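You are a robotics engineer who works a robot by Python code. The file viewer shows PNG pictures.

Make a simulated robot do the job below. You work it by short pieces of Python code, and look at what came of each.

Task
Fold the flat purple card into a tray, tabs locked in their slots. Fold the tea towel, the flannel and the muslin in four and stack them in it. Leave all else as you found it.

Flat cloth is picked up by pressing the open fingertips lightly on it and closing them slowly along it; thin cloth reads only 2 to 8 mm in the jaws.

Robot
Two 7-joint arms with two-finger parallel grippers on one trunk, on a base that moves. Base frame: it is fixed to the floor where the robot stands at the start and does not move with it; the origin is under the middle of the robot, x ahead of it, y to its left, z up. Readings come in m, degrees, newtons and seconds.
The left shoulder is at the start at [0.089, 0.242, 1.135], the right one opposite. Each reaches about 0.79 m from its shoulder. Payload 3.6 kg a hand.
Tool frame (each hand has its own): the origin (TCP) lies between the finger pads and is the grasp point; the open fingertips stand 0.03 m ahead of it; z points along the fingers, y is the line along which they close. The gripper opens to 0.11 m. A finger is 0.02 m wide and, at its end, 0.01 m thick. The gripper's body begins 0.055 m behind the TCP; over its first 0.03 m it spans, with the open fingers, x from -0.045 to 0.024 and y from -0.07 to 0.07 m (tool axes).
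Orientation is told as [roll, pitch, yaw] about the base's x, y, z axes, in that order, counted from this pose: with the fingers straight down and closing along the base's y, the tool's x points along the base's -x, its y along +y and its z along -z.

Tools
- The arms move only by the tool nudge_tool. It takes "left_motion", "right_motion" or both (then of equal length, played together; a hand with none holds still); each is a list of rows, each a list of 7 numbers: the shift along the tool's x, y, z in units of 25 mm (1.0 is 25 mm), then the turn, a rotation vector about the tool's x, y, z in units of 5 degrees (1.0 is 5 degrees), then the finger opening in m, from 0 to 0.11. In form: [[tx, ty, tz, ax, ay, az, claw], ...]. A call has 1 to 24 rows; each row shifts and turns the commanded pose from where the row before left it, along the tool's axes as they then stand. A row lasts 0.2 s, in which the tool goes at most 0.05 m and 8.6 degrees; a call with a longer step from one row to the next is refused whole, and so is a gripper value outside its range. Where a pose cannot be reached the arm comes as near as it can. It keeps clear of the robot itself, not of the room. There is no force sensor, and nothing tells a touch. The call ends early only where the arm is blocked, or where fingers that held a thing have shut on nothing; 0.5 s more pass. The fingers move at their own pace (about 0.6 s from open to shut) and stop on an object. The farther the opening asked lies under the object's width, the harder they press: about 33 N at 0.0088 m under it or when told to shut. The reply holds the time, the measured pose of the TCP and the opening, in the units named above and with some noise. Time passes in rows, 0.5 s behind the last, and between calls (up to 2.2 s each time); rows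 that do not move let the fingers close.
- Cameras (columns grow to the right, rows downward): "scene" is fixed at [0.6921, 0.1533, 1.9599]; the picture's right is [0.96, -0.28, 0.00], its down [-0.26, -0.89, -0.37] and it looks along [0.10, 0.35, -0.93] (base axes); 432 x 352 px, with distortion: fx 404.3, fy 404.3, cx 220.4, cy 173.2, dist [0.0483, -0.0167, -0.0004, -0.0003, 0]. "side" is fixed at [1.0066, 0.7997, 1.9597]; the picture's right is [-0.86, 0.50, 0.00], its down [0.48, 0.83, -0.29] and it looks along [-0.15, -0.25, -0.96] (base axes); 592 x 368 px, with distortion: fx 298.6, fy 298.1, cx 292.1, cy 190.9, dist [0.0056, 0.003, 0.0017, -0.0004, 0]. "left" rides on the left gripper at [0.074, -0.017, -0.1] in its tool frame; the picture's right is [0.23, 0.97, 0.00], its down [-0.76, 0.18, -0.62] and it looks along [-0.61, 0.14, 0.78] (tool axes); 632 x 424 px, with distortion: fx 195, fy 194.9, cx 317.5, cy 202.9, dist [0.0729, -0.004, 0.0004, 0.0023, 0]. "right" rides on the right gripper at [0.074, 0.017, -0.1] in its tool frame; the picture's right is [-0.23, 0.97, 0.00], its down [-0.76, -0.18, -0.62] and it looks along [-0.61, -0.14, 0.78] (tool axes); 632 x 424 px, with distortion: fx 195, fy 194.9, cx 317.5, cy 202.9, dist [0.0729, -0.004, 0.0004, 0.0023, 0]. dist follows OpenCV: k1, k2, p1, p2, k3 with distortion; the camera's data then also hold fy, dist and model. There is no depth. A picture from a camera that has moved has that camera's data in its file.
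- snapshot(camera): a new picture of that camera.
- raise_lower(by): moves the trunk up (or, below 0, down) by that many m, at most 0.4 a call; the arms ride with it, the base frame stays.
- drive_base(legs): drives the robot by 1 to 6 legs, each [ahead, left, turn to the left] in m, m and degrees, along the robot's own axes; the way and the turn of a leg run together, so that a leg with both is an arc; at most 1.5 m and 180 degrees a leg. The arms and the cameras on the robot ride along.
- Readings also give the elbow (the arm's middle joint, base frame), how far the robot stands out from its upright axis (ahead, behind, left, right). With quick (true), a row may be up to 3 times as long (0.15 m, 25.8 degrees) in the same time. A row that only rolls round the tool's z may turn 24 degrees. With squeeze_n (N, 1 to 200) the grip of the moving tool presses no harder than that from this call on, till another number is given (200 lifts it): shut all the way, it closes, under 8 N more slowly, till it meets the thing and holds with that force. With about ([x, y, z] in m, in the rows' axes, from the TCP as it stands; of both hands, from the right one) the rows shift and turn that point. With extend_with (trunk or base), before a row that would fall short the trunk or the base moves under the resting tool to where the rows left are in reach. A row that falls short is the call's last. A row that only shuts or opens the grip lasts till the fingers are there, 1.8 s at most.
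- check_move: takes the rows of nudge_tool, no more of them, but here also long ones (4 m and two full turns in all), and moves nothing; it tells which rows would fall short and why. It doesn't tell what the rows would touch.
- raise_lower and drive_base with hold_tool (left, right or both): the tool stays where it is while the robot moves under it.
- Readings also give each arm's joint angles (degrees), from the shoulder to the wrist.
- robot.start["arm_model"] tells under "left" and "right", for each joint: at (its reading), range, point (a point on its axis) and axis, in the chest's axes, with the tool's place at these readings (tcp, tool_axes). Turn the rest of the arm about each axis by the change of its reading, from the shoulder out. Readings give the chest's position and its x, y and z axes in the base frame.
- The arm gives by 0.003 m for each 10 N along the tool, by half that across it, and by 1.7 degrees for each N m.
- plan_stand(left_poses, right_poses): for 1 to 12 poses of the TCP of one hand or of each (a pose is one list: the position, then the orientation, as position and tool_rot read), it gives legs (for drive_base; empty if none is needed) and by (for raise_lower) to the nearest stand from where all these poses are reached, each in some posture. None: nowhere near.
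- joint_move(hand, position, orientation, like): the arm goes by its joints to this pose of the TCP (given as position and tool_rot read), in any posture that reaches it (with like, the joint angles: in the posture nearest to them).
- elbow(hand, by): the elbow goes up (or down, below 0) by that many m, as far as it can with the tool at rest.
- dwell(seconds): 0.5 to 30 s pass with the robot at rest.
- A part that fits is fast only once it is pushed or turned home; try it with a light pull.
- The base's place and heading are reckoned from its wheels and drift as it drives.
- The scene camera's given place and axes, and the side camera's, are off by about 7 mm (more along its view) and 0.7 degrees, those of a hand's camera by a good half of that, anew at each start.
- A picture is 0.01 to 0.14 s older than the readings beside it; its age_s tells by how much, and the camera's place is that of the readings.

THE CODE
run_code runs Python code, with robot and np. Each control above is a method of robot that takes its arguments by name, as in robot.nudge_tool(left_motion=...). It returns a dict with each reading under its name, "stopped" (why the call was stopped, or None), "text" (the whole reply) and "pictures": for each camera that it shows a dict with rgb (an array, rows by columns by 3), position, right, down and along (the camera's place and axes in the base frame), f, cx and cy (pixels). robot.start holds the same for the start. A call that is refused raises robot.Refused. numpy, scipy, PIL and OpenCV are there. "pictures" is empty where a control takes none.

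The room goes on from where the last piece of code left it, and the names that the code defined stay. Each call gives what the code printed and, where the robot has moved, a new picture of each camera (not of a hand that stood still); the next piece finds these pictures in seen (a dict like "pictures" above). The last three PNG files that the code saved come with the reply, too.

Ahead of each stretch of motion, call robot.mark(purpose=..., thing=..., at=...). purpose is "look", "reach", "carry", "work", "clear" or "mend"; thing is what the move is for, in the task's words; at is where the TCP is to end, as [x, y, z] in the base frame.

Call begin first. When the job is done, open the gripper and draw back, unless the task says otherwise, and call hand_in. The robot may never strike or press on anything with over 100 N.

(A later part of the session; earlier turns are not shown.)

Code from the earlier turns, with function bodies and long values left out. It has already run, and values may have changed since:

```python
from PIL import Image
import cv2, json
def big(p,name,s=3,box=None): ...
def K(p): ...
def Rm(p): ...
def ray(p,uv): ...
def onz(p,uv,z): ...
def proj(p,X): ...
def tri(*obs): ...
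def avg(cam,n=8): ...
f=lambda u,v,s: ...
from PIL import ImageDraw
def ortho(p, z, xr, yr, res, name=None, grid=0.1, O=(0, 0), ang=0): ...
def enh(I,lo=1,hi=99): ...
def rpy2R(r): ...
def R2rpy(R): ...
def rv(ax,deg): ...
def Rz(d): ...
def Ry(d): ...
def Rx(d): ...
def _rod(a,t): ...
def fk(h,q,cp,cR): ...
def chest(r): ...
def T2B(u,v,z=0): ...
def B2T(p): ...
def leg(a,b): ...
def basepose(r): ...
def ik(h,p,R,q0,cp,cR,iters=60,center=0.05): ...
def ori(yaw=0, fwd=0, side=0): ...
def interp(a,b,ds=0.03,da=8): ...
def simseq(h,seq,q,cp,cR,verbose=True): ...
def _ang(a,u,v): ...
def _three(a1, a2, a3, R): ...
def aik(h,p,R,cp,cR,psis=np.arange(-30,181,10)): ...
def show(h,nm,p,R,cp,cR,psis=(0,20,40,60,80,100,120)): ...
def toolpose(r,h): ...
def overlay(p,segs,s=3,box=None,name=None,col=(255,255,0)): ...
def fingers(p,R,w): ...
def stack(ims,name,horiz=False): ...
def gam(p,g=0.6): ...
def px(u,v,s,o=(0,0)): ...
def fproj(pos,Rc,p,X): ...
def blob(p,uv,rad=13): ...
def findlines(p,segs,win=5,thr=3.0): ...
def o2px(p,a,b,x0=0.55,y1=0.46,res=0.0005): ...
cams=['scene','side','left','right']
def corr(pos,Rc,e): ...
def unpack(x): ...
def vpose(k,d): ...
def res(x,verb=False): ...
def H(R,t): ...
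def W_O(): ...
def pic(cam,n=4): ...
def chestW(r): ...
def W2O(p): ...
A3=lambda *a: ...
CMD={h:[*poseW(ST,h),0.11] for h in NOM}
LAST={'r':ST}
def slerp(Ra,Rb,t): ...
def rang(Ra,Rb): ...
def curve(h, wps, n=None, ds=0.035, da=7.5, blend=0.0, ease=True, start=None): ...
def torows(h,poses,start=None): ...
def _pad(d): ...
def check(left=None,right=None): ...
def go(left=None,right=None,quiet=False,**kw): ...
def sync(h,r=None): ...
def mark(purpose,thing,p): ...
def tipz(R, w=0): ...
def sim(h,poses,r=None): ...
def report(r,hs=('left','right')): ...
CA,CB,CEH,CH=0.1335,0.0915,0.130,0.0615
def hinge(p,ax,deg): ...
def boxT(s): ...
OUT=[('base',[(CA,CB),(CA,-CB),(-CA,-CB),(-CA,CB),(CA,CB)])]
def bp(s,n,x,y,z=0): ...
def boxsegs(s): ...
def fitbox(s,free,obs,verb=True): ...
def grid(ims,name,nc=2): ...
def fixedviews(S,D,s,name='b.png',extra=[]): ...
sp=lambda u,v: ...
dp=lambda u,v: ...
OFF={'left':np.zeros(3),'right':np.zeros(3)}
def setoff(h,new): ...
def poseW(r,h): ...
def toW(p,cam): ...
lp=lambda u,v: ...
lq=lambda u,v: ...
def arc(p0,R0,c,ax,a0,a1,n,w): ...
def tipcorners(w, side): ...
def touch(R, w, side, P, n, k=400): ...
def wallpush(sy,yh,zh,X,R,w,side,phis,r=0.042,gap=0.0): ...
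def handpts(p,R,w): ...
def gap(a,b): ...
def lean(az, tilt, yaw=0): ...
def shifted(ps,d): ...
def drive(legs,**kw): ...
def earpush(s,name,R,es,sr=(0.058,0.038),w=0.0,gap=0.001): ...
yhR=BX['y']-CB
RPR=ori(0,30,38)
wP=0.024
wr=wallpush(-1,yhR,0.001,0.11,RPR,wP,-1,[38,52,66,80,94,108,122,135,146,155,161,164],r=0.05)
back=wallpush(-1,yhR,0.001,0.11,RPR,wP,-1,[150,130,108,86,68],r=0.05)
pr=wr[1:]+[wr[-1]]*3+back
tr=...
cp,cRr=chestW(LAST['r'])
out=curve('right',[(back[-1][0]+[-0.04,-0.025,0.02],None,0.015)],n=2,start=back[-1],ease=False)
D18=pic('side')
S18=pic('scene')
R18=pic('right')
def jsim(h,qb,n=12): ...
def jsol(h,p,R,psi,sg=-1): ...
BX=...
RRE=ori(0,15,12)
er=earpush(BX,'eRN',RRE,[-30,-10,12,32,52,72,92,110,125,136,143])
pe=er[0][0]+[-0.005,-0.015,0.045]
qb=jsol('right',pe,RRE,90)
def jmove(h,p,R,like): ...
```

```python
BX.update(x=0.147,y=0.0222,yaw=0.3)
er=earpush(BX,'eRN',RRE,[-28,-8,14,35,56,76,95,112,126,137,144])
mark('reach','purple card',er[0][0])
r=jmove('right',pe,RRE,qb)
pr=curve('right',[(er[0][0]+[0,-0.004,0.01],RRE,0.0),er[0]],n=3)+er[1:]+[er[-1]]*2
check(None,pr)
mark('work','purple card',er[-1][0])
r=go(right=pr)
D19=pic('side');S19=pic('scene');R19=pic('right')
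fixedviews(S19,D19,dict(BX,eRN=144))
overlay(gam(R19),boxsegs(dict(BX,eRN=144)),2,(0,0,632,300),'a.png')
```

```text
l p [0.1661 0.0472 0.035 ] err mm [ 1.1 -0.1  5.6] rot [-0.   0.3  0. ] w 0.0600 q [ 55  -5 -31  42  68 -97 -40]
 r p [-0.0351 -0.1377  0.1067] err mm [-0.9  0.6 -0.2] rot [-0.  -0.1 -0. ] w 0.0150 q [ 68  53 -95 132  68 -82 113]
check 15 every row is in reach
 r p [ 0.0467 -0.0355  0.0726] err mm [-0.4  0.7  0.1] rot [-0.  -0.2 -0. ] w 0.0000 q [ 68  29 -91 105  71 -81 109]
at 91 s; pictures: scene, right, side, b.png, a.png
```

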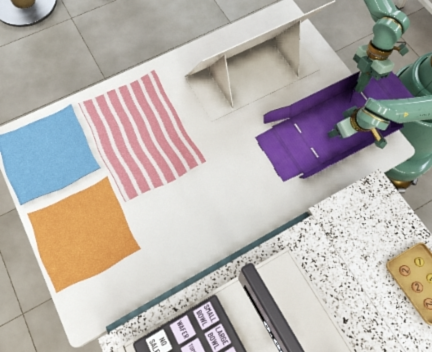

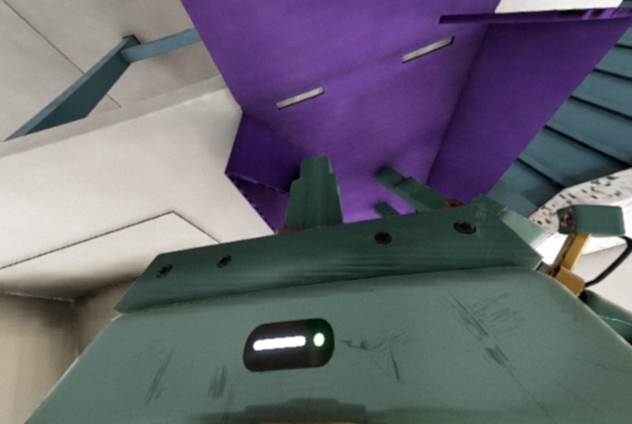

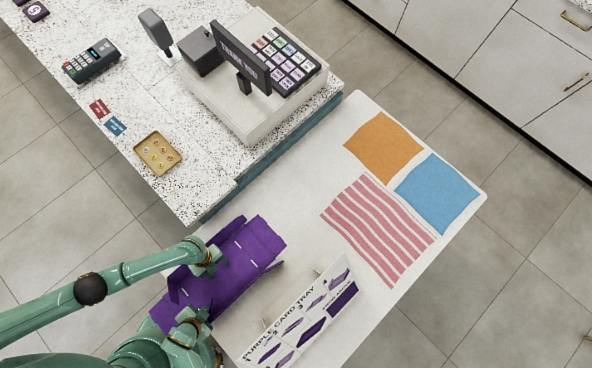

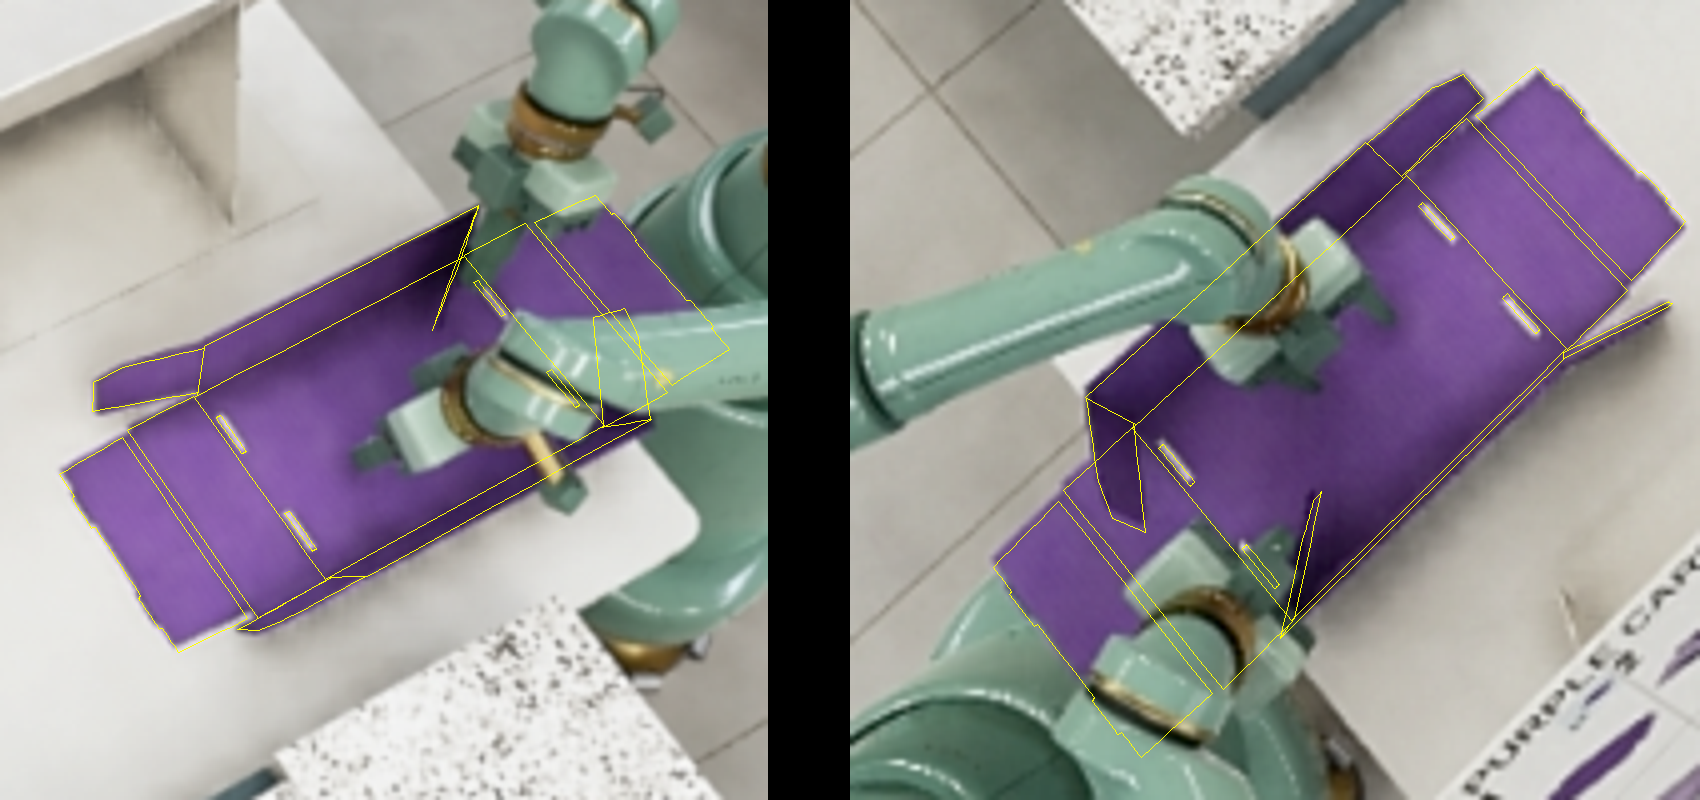

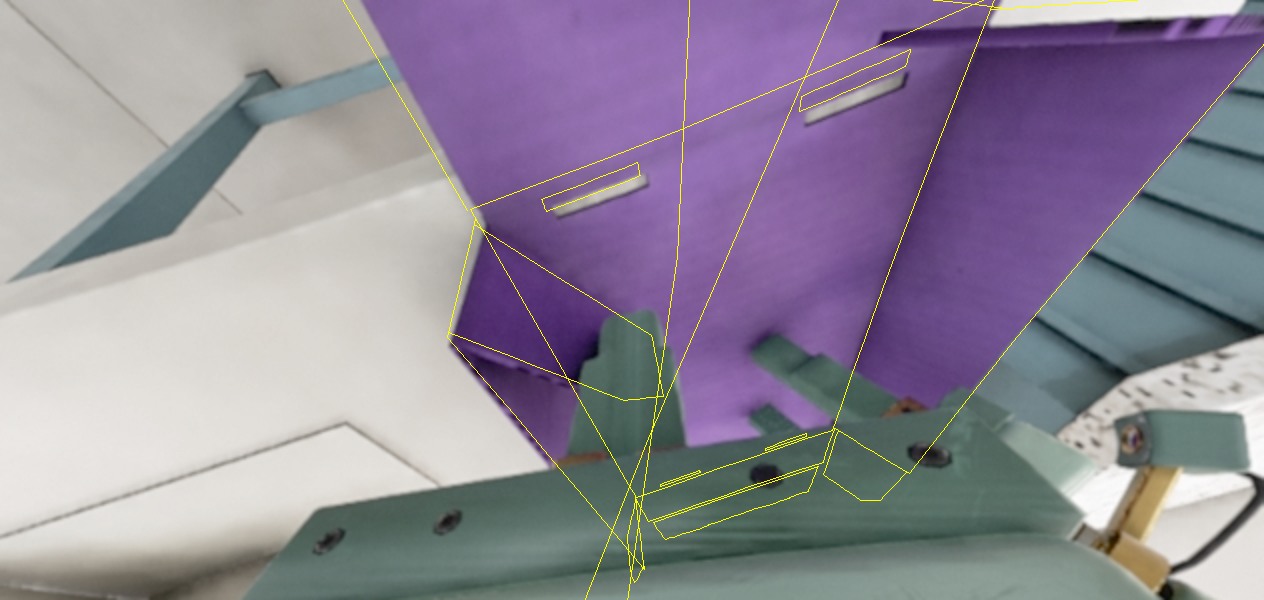

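```python
OUT=[(n,pl_) for n,pl_ in OUT if not(n=='base' and abs(pl_[0][0])<0.13)]
for sx in(1,-1):
    for sy in(1,-1):OUT.append(('base',[(sx*x,sy*y) for x,y in[(.1245,.0315),(.1285,.0315),(.1285,.0655),(.1245,.0655),(.1245,.0315)]]))
s=fitbox(BX,['x','y','z'],[(R19,('base',-.1265,-.0485),px(601,196,2)),(R19,('base',-.1265,.0485),px(855,100,2)),(R19,('base',-.130,-.0925),px(483,226,2))])
def fingerpts(w):
    P=[]
    for sd in(-1,1):
        for z,t in[(0.03,.009),(0.02,.009),(0.01,.009),(0.003,.009),(0.002,.013),(-.01,.0145),(-.025,.016),(-.04,.018),(-.055,.018)]:
            P+=[(x,sd*(w/2+y),z) for x in(-.0095,0,.0095) for y in(0,t/2,t)]
    P=np.array(P);return P
def densef(w):
    P=fingerpts(w);out=[]
    for a in P.reshape(2,9,9,3):
        for i in range(8):out+=[a[i]+(a[i+1]-a[i])*t for t in np.linspace(0,1,6)]
    return np.vstack(out)
def flappush(s,m,th,R,r,yrel,w=0.0):
    # closed fingertips against the outside of the outer end wall
    sx=-1 if m=='N' else 1;T=boxT(dict(s,**{'o'+m:th}))['o'+m];n=-T[:3,2]
    P=(T@[sx*(CA+r),yrel,-0.0018,1])[:3];p=P-R[:,2]*0.03
    Q=(densef(w)@R.T+p-T[:3,3])@T[:3,:3];ok=(np.abs(Q[:,1])<0.0925)&(sx*Q[:,0]>CA)&(sx*Q[:,0]<0.265)
    p=p+n*(Q[ok,2].max()+0.0018)
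    B=(handpts(p,R,w)[32:]-T[:3,3])@T[:3,:3];ok=(np.abs(B[:,1])<0.1)&(sx*B[:,0]>CA)&(sx*B[:,0]<0.275)
    return [p,R,w],(-B[ok,2].max() if ok.any() else 9)
def flapseq(s,m,side,F=np.eye(3),ths=(-12,4,14,25,36,47,58,69,79,87)):
    out=[]
    for th in ths:
        az=np.interp(th,[0,30,87],[60,45,15]);ti=np.interp(th,[0,30,87],[60,63,74]);y=np.interp(th,[0,36,87],[-0.078,-0.072,0.0]);rr=np.interp(th,[0,87],[0.046,0.045])
        x,c=flappush(s,m,th,F@lean(az*side,ti,90*side),rr,y*side*(1 if m=='N' else -1));out.append(x);print(th,x[0].round(3),'body clear',round(c,3),'low',handpts(*x)[:,2].min().round(3),'maxX',handpts(*x)[handpts(*x)[:,2]<0.005][:,0].max().round(3) if handpts(*x)[:,2].min()<0.005 else None)
    return out
fs=flapseq(BX,'N',1)
rel=earpush(BX,'eRN',RRE,[128,105,80,55,35])
tr=curve('right',[(A3(-0.055,-0.125,0.04),slerp(RRE,fs[0][1],0.6),0.0),(fs[0][0]+[-0.008,-0.022,0.0],fs[0][1],0.0),fs[0]],n=14,blend=1,start=rel[-1])
check(None,rel+tr+fs[1:])
```

```text
{'x': 0.1517, 'y': 0.0242, 'z': -0.0001} res [-0.7  0.9 -0.7 -2.3  1.2  1.6]
-12 [-0.039 -0.079 -0.018] body clear 9 low -0.062 maxX -0.016
4 [-0.048 -0.078 -0.006] body clear 9 low -0.05 maxX -0.024
14 [-0.053 -0.075  0.001] body clear 9 low -0.044 maxX -0.027
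25 [-0.055 -0.072  0.013] body clear 9 low -0.032 maxX -0.028
36 [-0.053 -0.069  0.027] body clear 0.031 low -0.017 maxX -0.036
47 [-0.048 -0.051  0.038] body clear -0.024 low -0.006 maxX -0.112
58 [-0.043 -0.034  0.045] body clear 0.017 low 0.002 maxX -0.11
69 [-0.037 -0.016  0.05 ] body clear 0.023 low 0.008 maxX None
79 [-0.03   0.001  0.053] body clear 0.044 low 0.01 maxX None
87 [-0.023  0.014  0.054] body clear 0.059 low 0.009 maxX None
check 28 every row is in reach
at 91 s; pictures: scene, side
```

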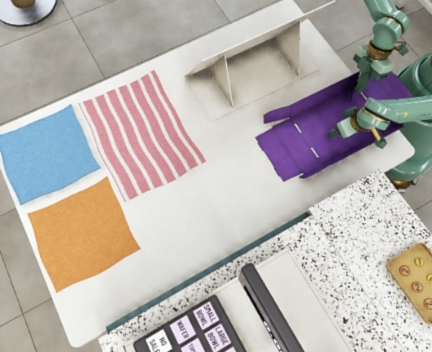

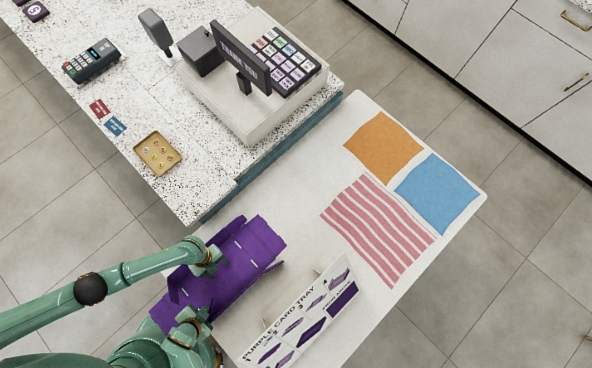

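```python
setoff('right',(0.004,-0.001,0.005))
def panelpts(s,names=None,step=0.006):
    from matplotlib.path import Path
def _inpoly(poly,step):
    poly=np.array(poly);lo,hi=poly.min(0),poly.max(0);g=np.array([(x,y) for x in np.linspace(lo[0],hi[0],int((hi[0]-lo[0])/step)+2) for y in np.linspace(lo[1],hi[1],int((hi[1]-lo[1])/step)+2)])
    c=(poly*1e4).astype(np.int32);return g[[cv2.pointPolygonTest(c,(float(x*1e4),float(y*1e4)),True)>-3 for x,y in g]]
PP={}
for n,pl_ in OUT:
    if n not in PP:PP[n]=_inpoly(pl_,0.005)
HB={'body':((-.024,-.058,-.115),(.024,.058,-.055)),'block':((-.046,-.02,-.115),(-.024,.02,-.07)),'cam':((.058,-.035,-.125),(.098,.035,-.088)),'wrist':((-.04,-.04,-.24),(.04,.04,-.115))}
def clear(x,s,names=None,fing=False):
    p,R,w=x;T=boxT(s);best=(9,)
    bx=dict(HB)
    if fing:
        for sd in(1,-1):
            a,b=sorted([sd*w/2,sd*(w/2+.009)]);bx['tip%+d'%sd]=((-.0095,a,0),(.0095,b,.03));a,b=sorted([sd*w/2,sd*(w/2+.016)]);bx['sh%+d'%sd]=((-.0095,a,-.055),(.0095,b,0))
    for n in names or PP:
        Q=(np.c_[PP[n],np.zeros(len(PP[n]))]@T[n][:3,:3].T+T[n][:3,3]-p)@R
        for k,(lo,hi) in bx.items():
            d=np.maximum(A3(lo)-Q,Q-A3(hi));v=(np.linalg.norm(np.clip(d,0,None),axis=1)+np.minimum(d.max(1),0)).min()
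            if v<best[0]:best=(round(float(v),3),k,n)
    return best
def flapseq(s,m,side,F=np.eye(3),ths=(-12,4,14,25,36,47,57,66,74,81,87)):
    out=[]
    for th in ths:
        az=np.interp(th,[0,36,57,87],[68,62,46,15]);ti=np.interp(th,[0,36,87],[62,66,74]);y=np.interp(th,[0,50,66,87],[-0.078,-0.076,-0.05,0.0]);rr=np.interp(th,[0,87],[0.046,0.045])
        x,c=flappush(s,m,th,F@lean(az*side,ti,90*side),rr,y*side*(1 if m=='N' else -1));out.append(x);hp=handpts(*x)
        print(th,x[0].round(3),clear(x,dict(s,**{'o'+m:max(th,0)})),'maxX',hp[hp[:,2]<0.005][:,0].max().round(3) if hp[:,2].min()<0.005 else None)
    return out
BX['eRN']=68
fs=flapseq(BX,'N',1)
rel=earpush(BX,'eRN',RRE,[128,105,80,55,35])
tr=curve('right',[(A3(-0.055,-0.125,0.04),slerp(RRE,fs[0][1],0.6),0.0),(fs[0][0]+[-0.006,-0.024,0.0],fs[0][1],0.0),fs[0]],n=15,blend=0.7,start=rel[-1])
print([clear(x,BX,fing=True) for x in tr])
check(None,rel+tr+fs[1:])
```

```text
-12 [-0.036 -0.081 -0.016] (0.04, 'body', 'iN') maxX -0.012
4 [-0.044 -0.081 -0.004] (0.041, 'body', 'iN') maxX -0.02
14 [-0.047 -0.081  0.005] (0.04, 'body', 'iN') maxX -0.024
25 [-0.048 -0.08   0.015] (0.042, 'body', 'iN') maxX -0.025
36 [-0.045 -0.079  0.027] (0.045, 'body', 'iN') maxX -0.026
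47 [-0.043 -0.077  0.037] (0.044, 'body', 'iN') maxX -0.064
57 [-0.04  -0.063  0.044] (0.033, 'body', 'iN') maxX -0.095
66 [-0.036 -0.046  0.048] (0.021, 'body', 'iN') maxX -0.097
74 [-0.033 -0.023  0.051] (0.031, 'body', 'iN') maxX -0.099
81 [-0.028 -0.003  0.053] (0.045, 'body', 'iN') maxX None
87 [-0.023  0.014  0.054] (0.059, 'body', 'iN') maxX None
[(0.033, 'tip-1', 'oN'), (0.03, 'tip-1', 'oN'), (0.028, 'tip-1', 'oN'), (0.026, 'tip+1', 'oN'), (0.025, 'tip+1', 'oN'), (0.026, 'tip+1', 'oN'), (0.03, 'tip+1', 'oN'), (0.033, 'tip+1', 'oN'), (0.031, 'tip+1', 'oN'), (0.022, 'tip+1', 'oN'), (0.014, 'tip+1', 'oN'), (0.013, 'tip+1', 'oN'), (0.017, 'tip-1', 'oN'), (0.016, 'tip-1', 'oN'), (0.009, 'sh-1', 'oN')]
check 30 every row is in reach
at 91 s; pictures: scene, side
```

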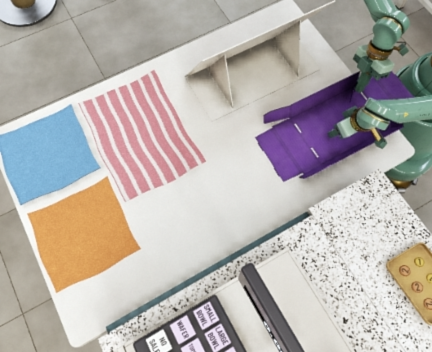

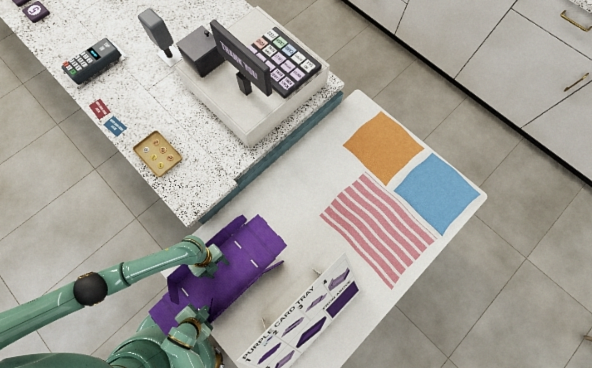

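```python
mark('reach','purple card',fs[0][0])
r=go(right=rel+tr)
D20=pic('side');S20=pic('scene');R20=pic('right')
fixedviews(S20,D20,BX,extra=fingers(*poseW(r,'right'),0))
overlay(gam(R20),boxsegs(BX)+[[(0,-.3,0),(0,.2,0)]],2,(0,0,632,300),'a.png')
```

```text
r p [-0.0365 -0.0813 -0.0168] err mm [-0.1 -0.  -0.4] rot [-0.1  0.3  0.1] w 0.0000 q [ 26  47 -72  98 -66   9  72]
at 95 s; pictures: scene, right, side, b.png, a.png
```

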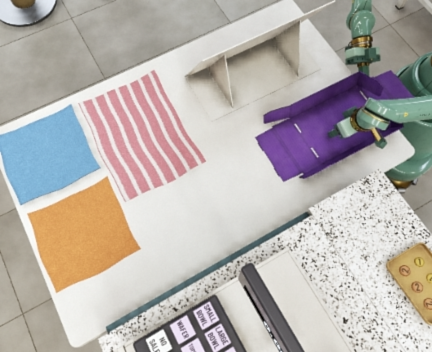

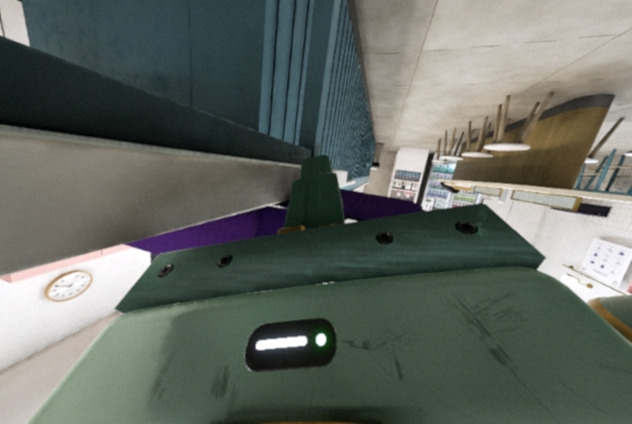

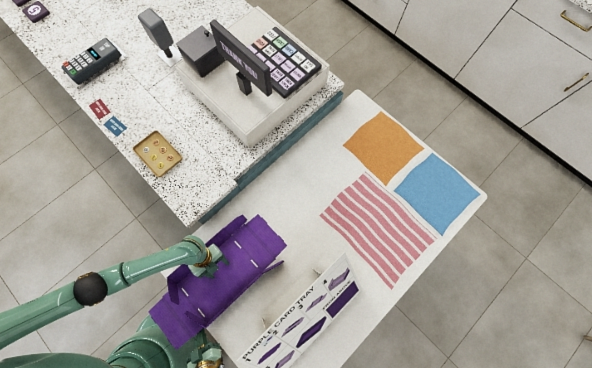

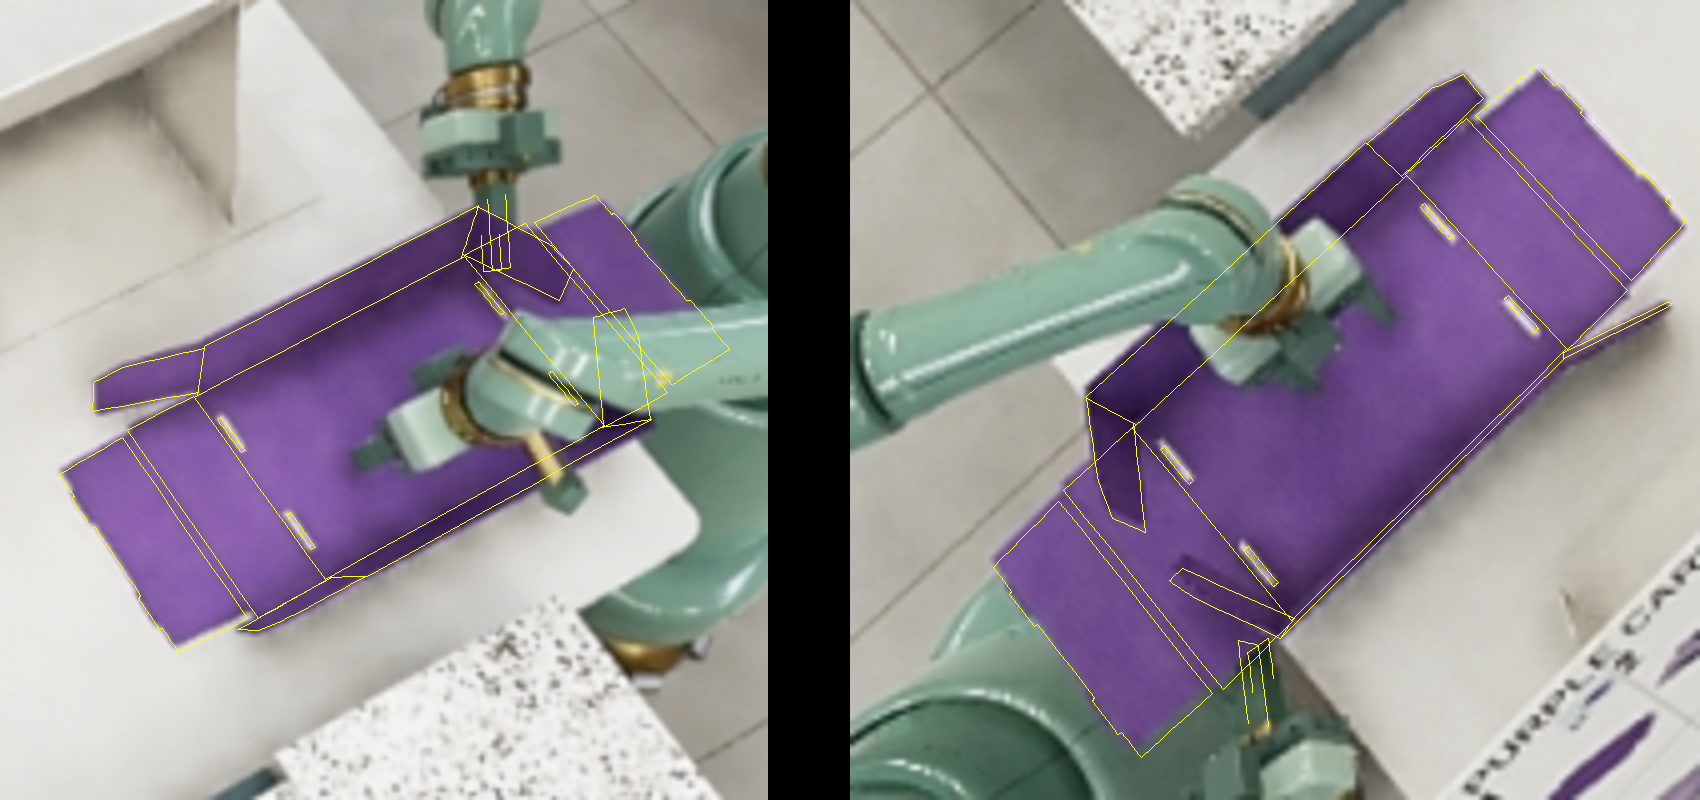

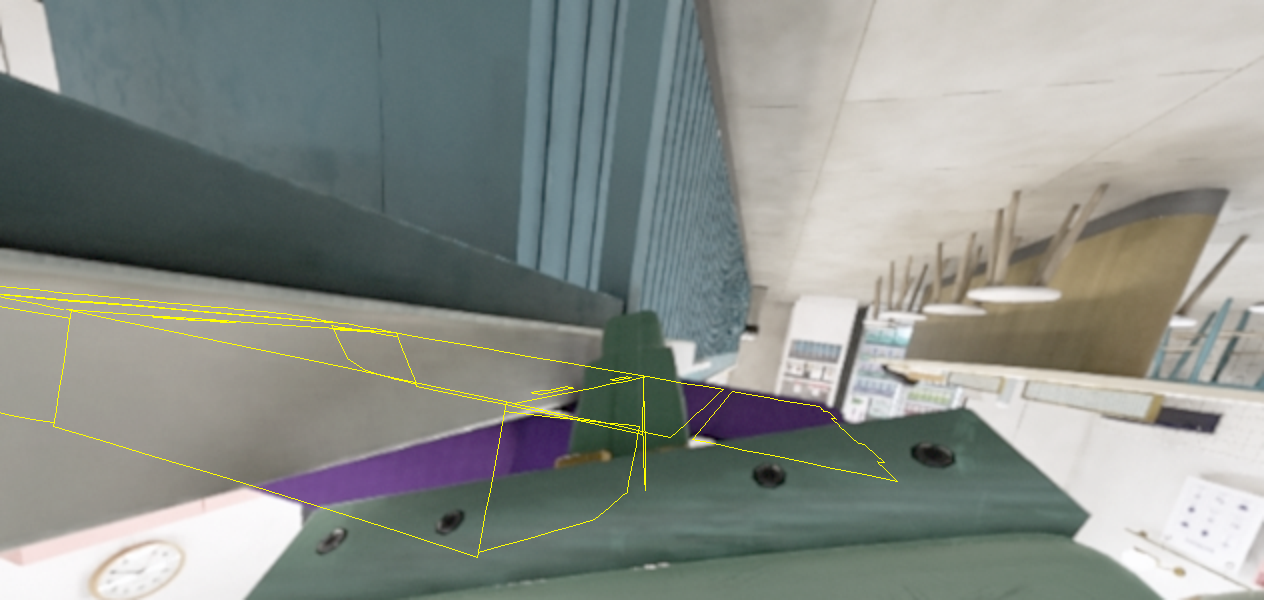

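```python
BX['eRN']=72
def rollpose(s,m,side,al,th=87,z1=0.036,rho=0.034,tmax=76,dw=0.0):
    sx=-1 if m=='N' else 1;T=boxT(dict(s,**{'o'+m:th,'s'+m:al/2,'i'+m:al/2}))
    P1=(T['o'+m]@[sx*(CA+z1),0,-0.0012,1])[:3];P2=(T['i'+m]@[sx*(0.203+rho),0,-0.0012,1])[:3]
    f=T['base'][:3,0]*-sx;c=P2-P1;w=np.linalg.norm(c);ti=np.degrees(np.arctan2(c[2],c@f));az=np.degrees(np.arctan2(f[1],f[0]))
    R=lean(az,ti,az+90*side)
    return [(P1+P2)/2-R[:,2]*0.03,R,w+dw],ti
def rollseq(s,m,side,als):
    out=[]
    for al in als:
        x,ti=rollpose(s,m,side,al,np.interp(al,[0,120,175],[87,87,90]),np.interp(al,[0,120,175],[0.036,0.036,0.026]),np.interp(al,[0,120,175],[0.032,0.035,0.036]));out.append(x)
        print(al,x[0].round(3),'tilt %.0f w %.3f'%(ti,x[2]),'gap',round(gap(x,CMD['left' if side>0 else 'right']),3))
    return out
rs=rollseq(BX,'N',1,[35,48,62,76,90,104,118,132,145,157,167,175])
op=curve('right',[rs[0]],n=5,start=fs[-1],ease=False)
check(None,fs[1:]+op[1::2]+rs[1:])
cp,cRr=chestW(LAST['r'])
for nm,x in(('now',CMD['right']),('57',fs[6]),('87',fs[-1]),('35',rs[0]),('90',rs[4]),('175',rs[-1])):show('right',nm,x[0],x[1],cp,cRr)
```

```text
35 [-0.009  0.021  0.076] tilt 74 w 0.064 gap 0.079
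48 [-0.005  0.021  0.078] tilt 67 w 0.063 gap 0.07
62 [0.    0.021 0.078] tilt 59 w 0.060 gap 0.062
76 [0.005 0.021 0.078] tilt 50 w 0.056 gap 0.056
90 [0.01  0.021 0.077] tilt 42 w 0.052 gap 0.054
104 [0.014 0.022 0.075] tilt 33 w 0.047 gap 0.056
118 [0.017 0.022 0.073] tilt 24 w 0.041 gap 0.059
132 [0.019 0.022 0.069] tilt 17 w 0.036 gap 0.051
145 [0.02  0.022 0.065] tilt 11 w 0.030 gap 0.044
157 [0.02  0.022 0.061] tilt 7 w 0.023 gap 0.038
167 [0.019 0.022 0.059] tilt 4 w 0.017 gap 0.036
175 [0.016 0.022 0.057] tilt 5 w 0.013 gap 0.039
check 23 every row is in reach
now
     0:98 85 -81 -82 | 20:98 88 -63 -81 | 40:98 91 -45 -81 | 60:98 97 -27 -84 | 80:98 117 -9 -101 | 100:98 -107 -11 135 | 120:98 -81 -29 131
     0:98 -141 81 50 | 20:98 -126 63 63 | 40:98 -111 45 74 | 60:98 -96 27 81 | 80:98 -67 9 73 | 100:98 67 11 -49 | 120:98 83 29 -62
57
     0:114 67 -45 -95 | 20:114 55 -29 -79 | 40:114 22 -17 -39 | 60:114 -28 -20 24 | 80:114 -43 -35 59 | 100:114 -42 -51 80 | 120:114 -35 -69 98
     0:114 -136 45 60 | 20:114 -138 29 85 | 60:114 141 20 -166 | 80:114 118 35 -138 | 100:114 110 51 -126 | 120:114 106 69 -119
87
     0:105 -54 -43 2 | 20:105 -44 -61 17 | 40:105 -32 -78 33 | 60:105 -18 -94 50 | 80:105 0 -109 69 | 100:105 18 -122 90 | 120:105 37 -129 111
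     0:105 103 43 159 | 20:105 102 61 164 | 40:105 102 78 168 | 120:105 123 129 -162
35
     0:101 -52 -68 0 | 20:101 -36 -86 13 | 40:101 -18 -104 29 | 60:101 2 -120 49 | 80:101 25 -134 72 | 100:101 48 -142 94 | 120:101 65 -141 110
     0:101 90 68 142 | 20:101 92 86 142 | 40:101 95 104 144 | 60:101 99 120 147 | 80:101 105 134 152 | 100:101 116 142 162
90
     0:107 -2 -97 -19 | 20:107 12 -108 0 | 40:107 27 -115 19 | 60:107 41 -117 37 | 80:107 51 -114 51 | 100:107 58 -106 63 | 120:107 63 -94 72
     0:107 117 97 100 | 20:107 122 108 110 | 40:107 130 115 122 | 60:107 142 117 138 | 80:107 156 114 156
175
     0:90 47 -140 -3 | 20:90 65 -138 10 | 40:90 76 -129 18 | 60:90 83 -115 22 | 80:90 88 -99 23 | 100:90 94 -81 22 | 120:90 100 -64 20
     0:90 119 140 68 | 20:90 139 138 85 | 40:90 163 129 105 | 80:90 -151 99 142 | 100:90 -132 82 155 | 120:90 -114 64 165
at 95 s; pictures: scene, side
```

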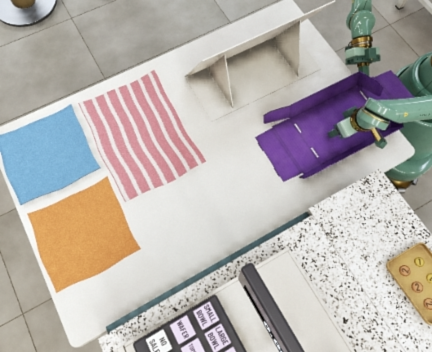

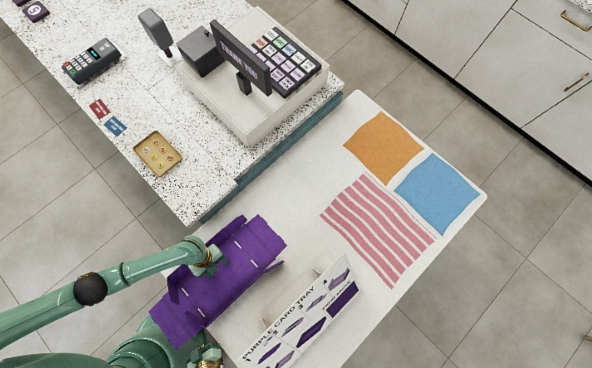

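```python
mark('work','purple card',fs[-1][0])
r=go(right=fs[1:])
def look(s,tag=None,lbox=(0,0,632,300),rbox=(0,0,632,300),ov=True):
    V={c:pic(c) for c in cams};r=LAST['r']
    fixedviews(V['scene'],V['side'],s if ov else None)
    stack([overlay(gam(V['left']),boxsegs(s) if ov else [],2,lbox),overlay(gam(V['right']),boxsegs(s) if ov else [],2,rbox)],'a.png')
    return V
def overlay(p,segs,s=3,box=None,name=None,col=(255,255,0)):
    box=box or (0,0,p['rgb'].shape[1],p['rgb'].shape[0])
    im=Image.fromarray(p['rgb']).crop(box);im=im.resize((int(im.width*s),int(im.height*s)),Image.BICUBIC);d=ImageDraw.Draw(im)
    for sg in segs:
        sg=np.array(sg,float);P=np.vstack([np.linspace(a,b,12) for a,b in zip(sg,sg[1:])]) if len(sg)>1 else sg
        C=(P-p['position'])@Rm(p).T;ok=(C[:,2]>0.005)&(np.hypot(C[:,0],C[:,1])<2.2*C[:,2])
        uv=(proj(p,P)-box[:2]+.5)*s-.5
        if len(uv)>1:
            for i in range(len(uv)-1):
                if ok[i] and ok[i+1]:d.line([tuple(uv[i]),tuple(uv[i+1])],fill=col,width=1)
        elif ok[0]:d.ellipse([uv[0,0]-3,uv[0,1]-3,uv[0,0]+3,uv[0,1]+3],outline=col)
    if name:im.save(name)
    return im
BX.update(oN=87,eLN=88,eRN=88)
V=look(BX)
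```

```text
Traceback (most recent call last):
  File "code52", line 3, in <module>
    r=go(right=fs[1:])
  File "code18", line 46, in go
    r=robot.nudge_tool(**{h+'_motion':torows(h,v[i:i+m]) for h,v in d.items()},**kw);LAST['r']=r
Refused: row 5 steps farther than a row can; nothing moved
at 95 s; pictures: scene, side
```

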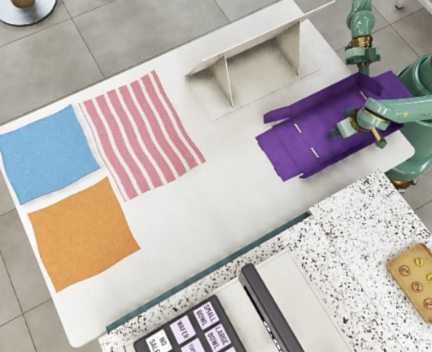

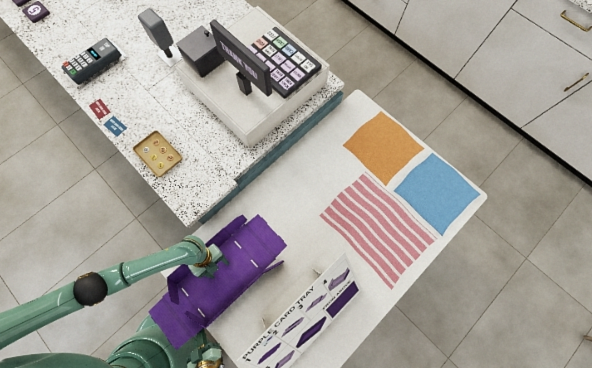

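```python
def overlay(p,segs,s=3,box=None,name=None,col=(255,255,0)):
    box=box or (0,0,p['rgb'].shape[1],p['rgb'].shape[0])
    im=Image.fromarray(p['rgb']).crop(box);im=im.resize((int(im.width*s),int(im.height*s)),Image.BICUBIC);d=ImageDraw.Draw(im)
    for sg in segs:
        sg=np.array(sg,float);P=np.vstack([np.linspace(a,b,12) for a,b in zip(sg,sg[1:])]) if len(sg)>1 else sg
        C=(P-p['position'])@Rm(p).T;ok=(C[:,2]>0.005)&(np.hypot(C[:,0],C[:,1])<2.2*C[:,2])
        uv=(proj(p,P)-box[:2]+.5)*s-.5
        if len(uv)>1:
            for i in range(len(uv)-1):
                if ok[i] and ok[i+1]:d.line([tuple(uv[i]),tuple(uv[i+1])],fill=col,width=1)
        elif ok[0]:d.ellipse([uv[0,0]-3,uv[0,1]-3,uv[0,0]+3,uv[0,1]+3],outline=col)
    if name:im.save(name)
    return im
def look(s,lbox=(0,0,632,300),rbox=(0,0,632,300),ov=True):
    V={c:pic(c) for c in cams}
    fixedviews(V['scene'],V['side'],s if ov else None)
    stack([overlay(gam(V['left']),boxsegs(s) if ov else [],2,lbox),overlay(gam(V['right']),boxsegs(s) if ov else [],2,rbox)],'a.png')
    return V
pr=curve('right',fs[1:],ds=0.012,da=7)
mark('work','purple card',fs[-1][0])
r=go(right=pr)
BX.update(oN=87,eLN=88,eRN=88)
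V=look(BX)
```

```text
r p [-0.0243  0.0142  0.0543] err mm [-0.9  0.2  0.4] rot [ 0.1  0.2 -0.1] w 0.0000 q [ 24  21 -84 105 -31 -82  37]
at 99 s; pictures: scene, right, side, b.png, a.png
```

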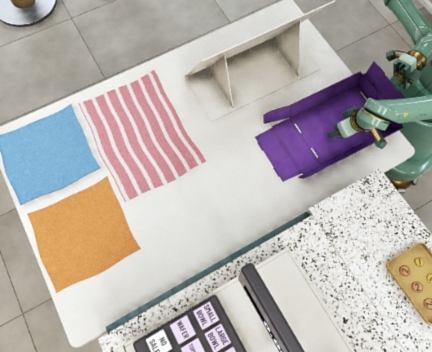

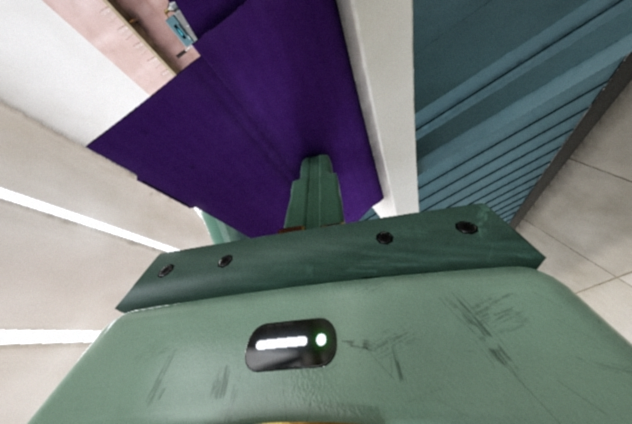

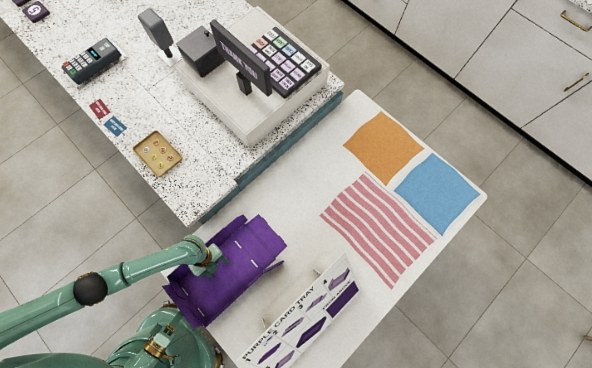

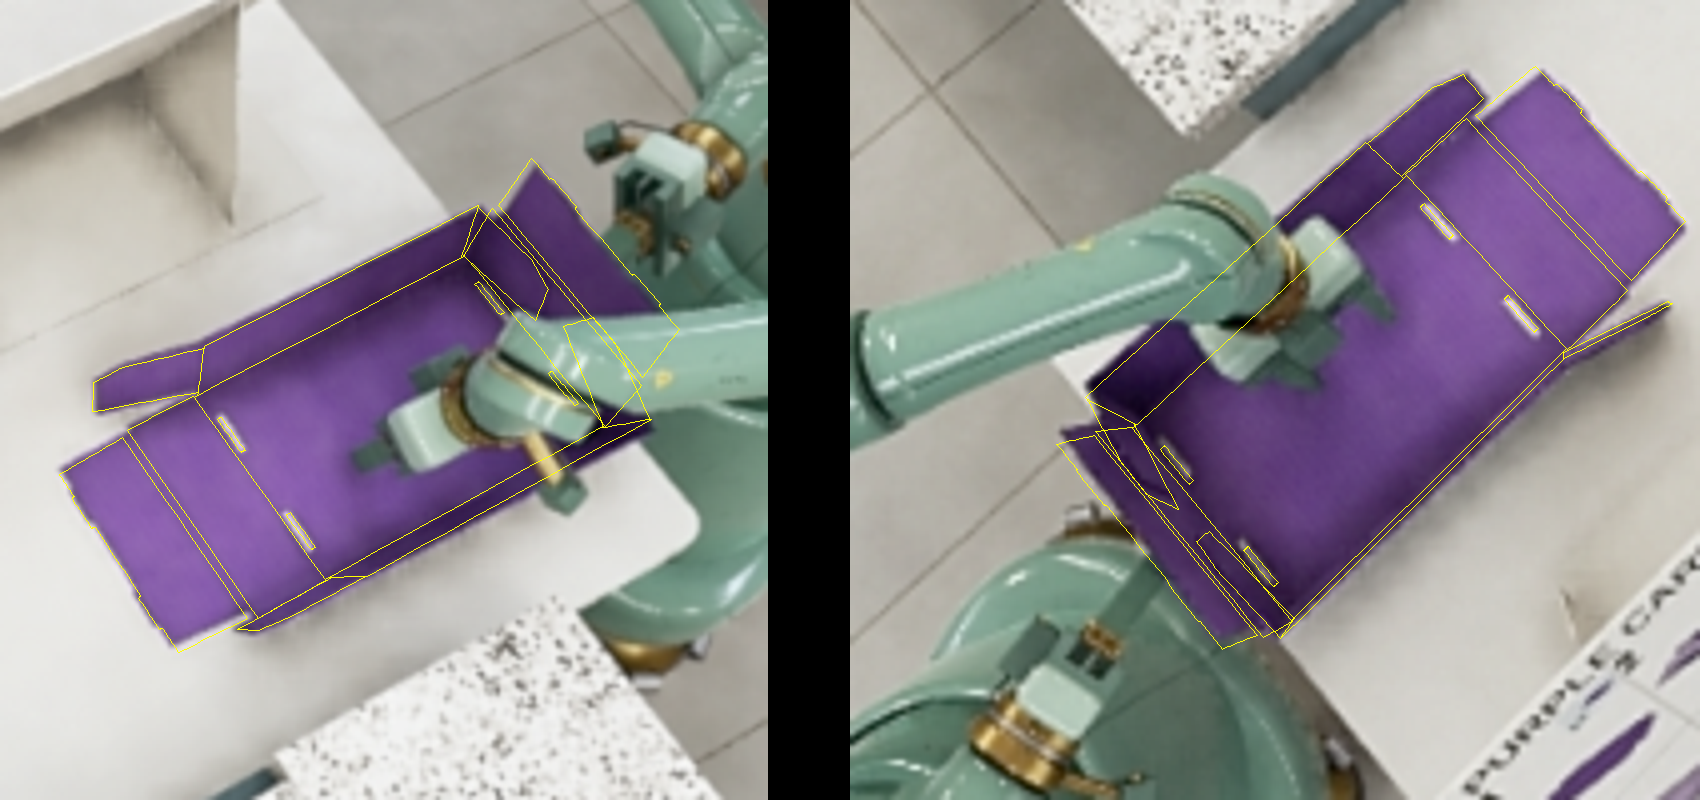

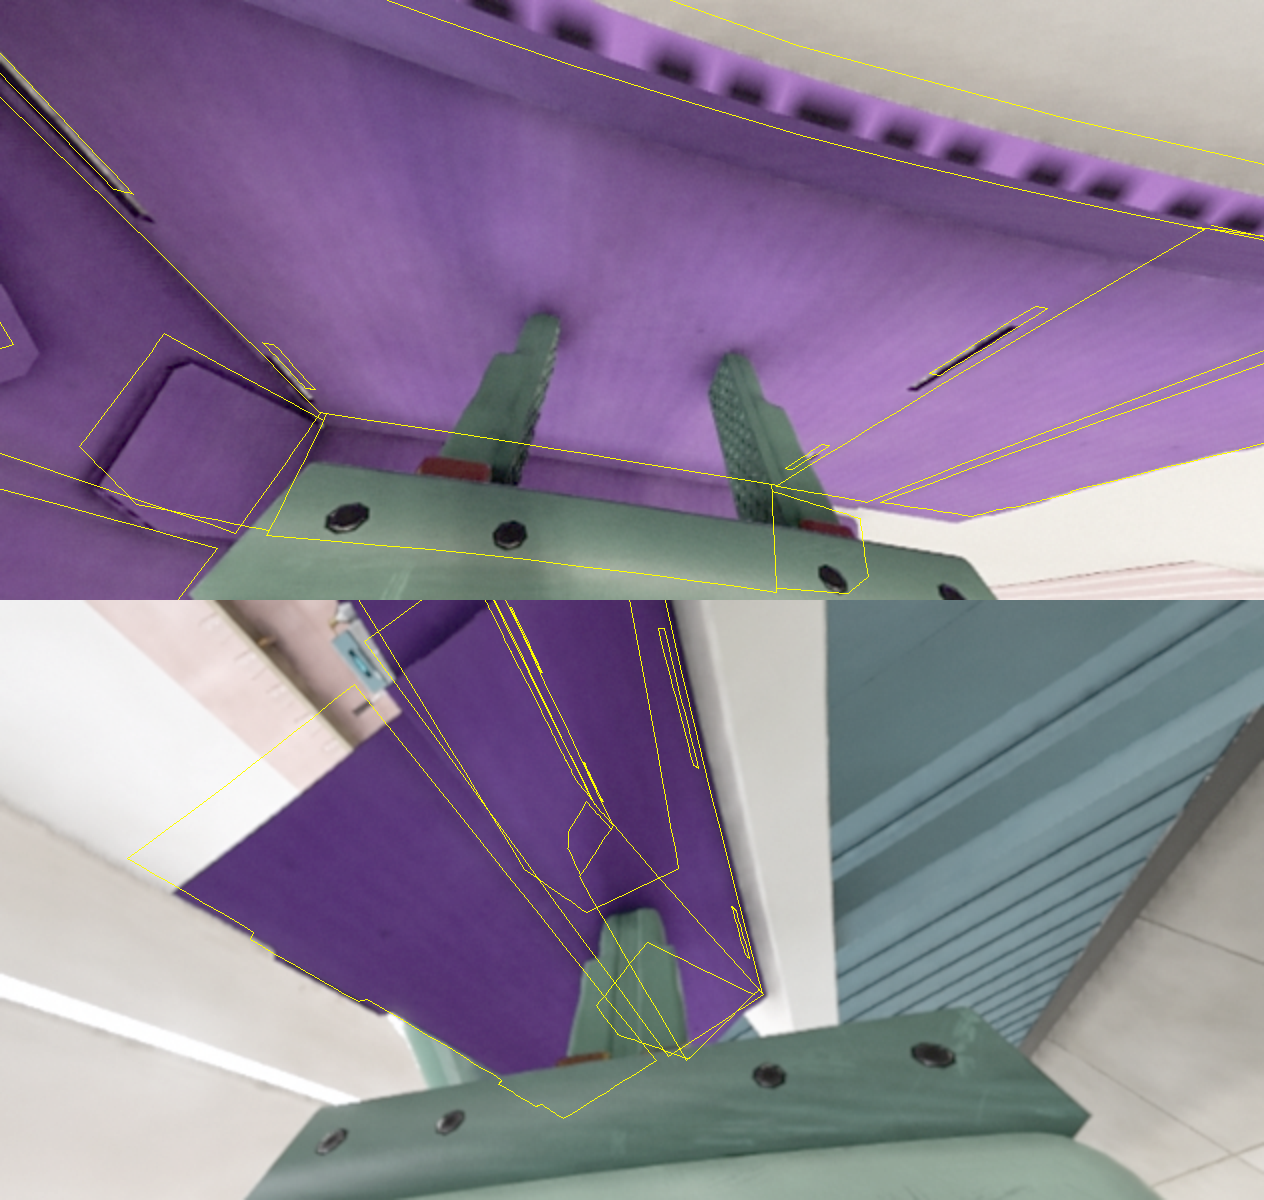

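```python
V={c:pic(c,8) for c in cams}
grid([overlay(gam(V['scene'],0.55),[],9,(335,50,425,140)),overlay(gam(V['side'],0.55),[],11,(152,262,226,336))],'b.png')
overlay(gam(V['left'],0.55),[],4,(0,0,240,330),'a.png')
fixedviews(V['scene'],V['side'],None,'c.png')
```

```text
at 99 s; pictures: b.png, a.png, c.png
```

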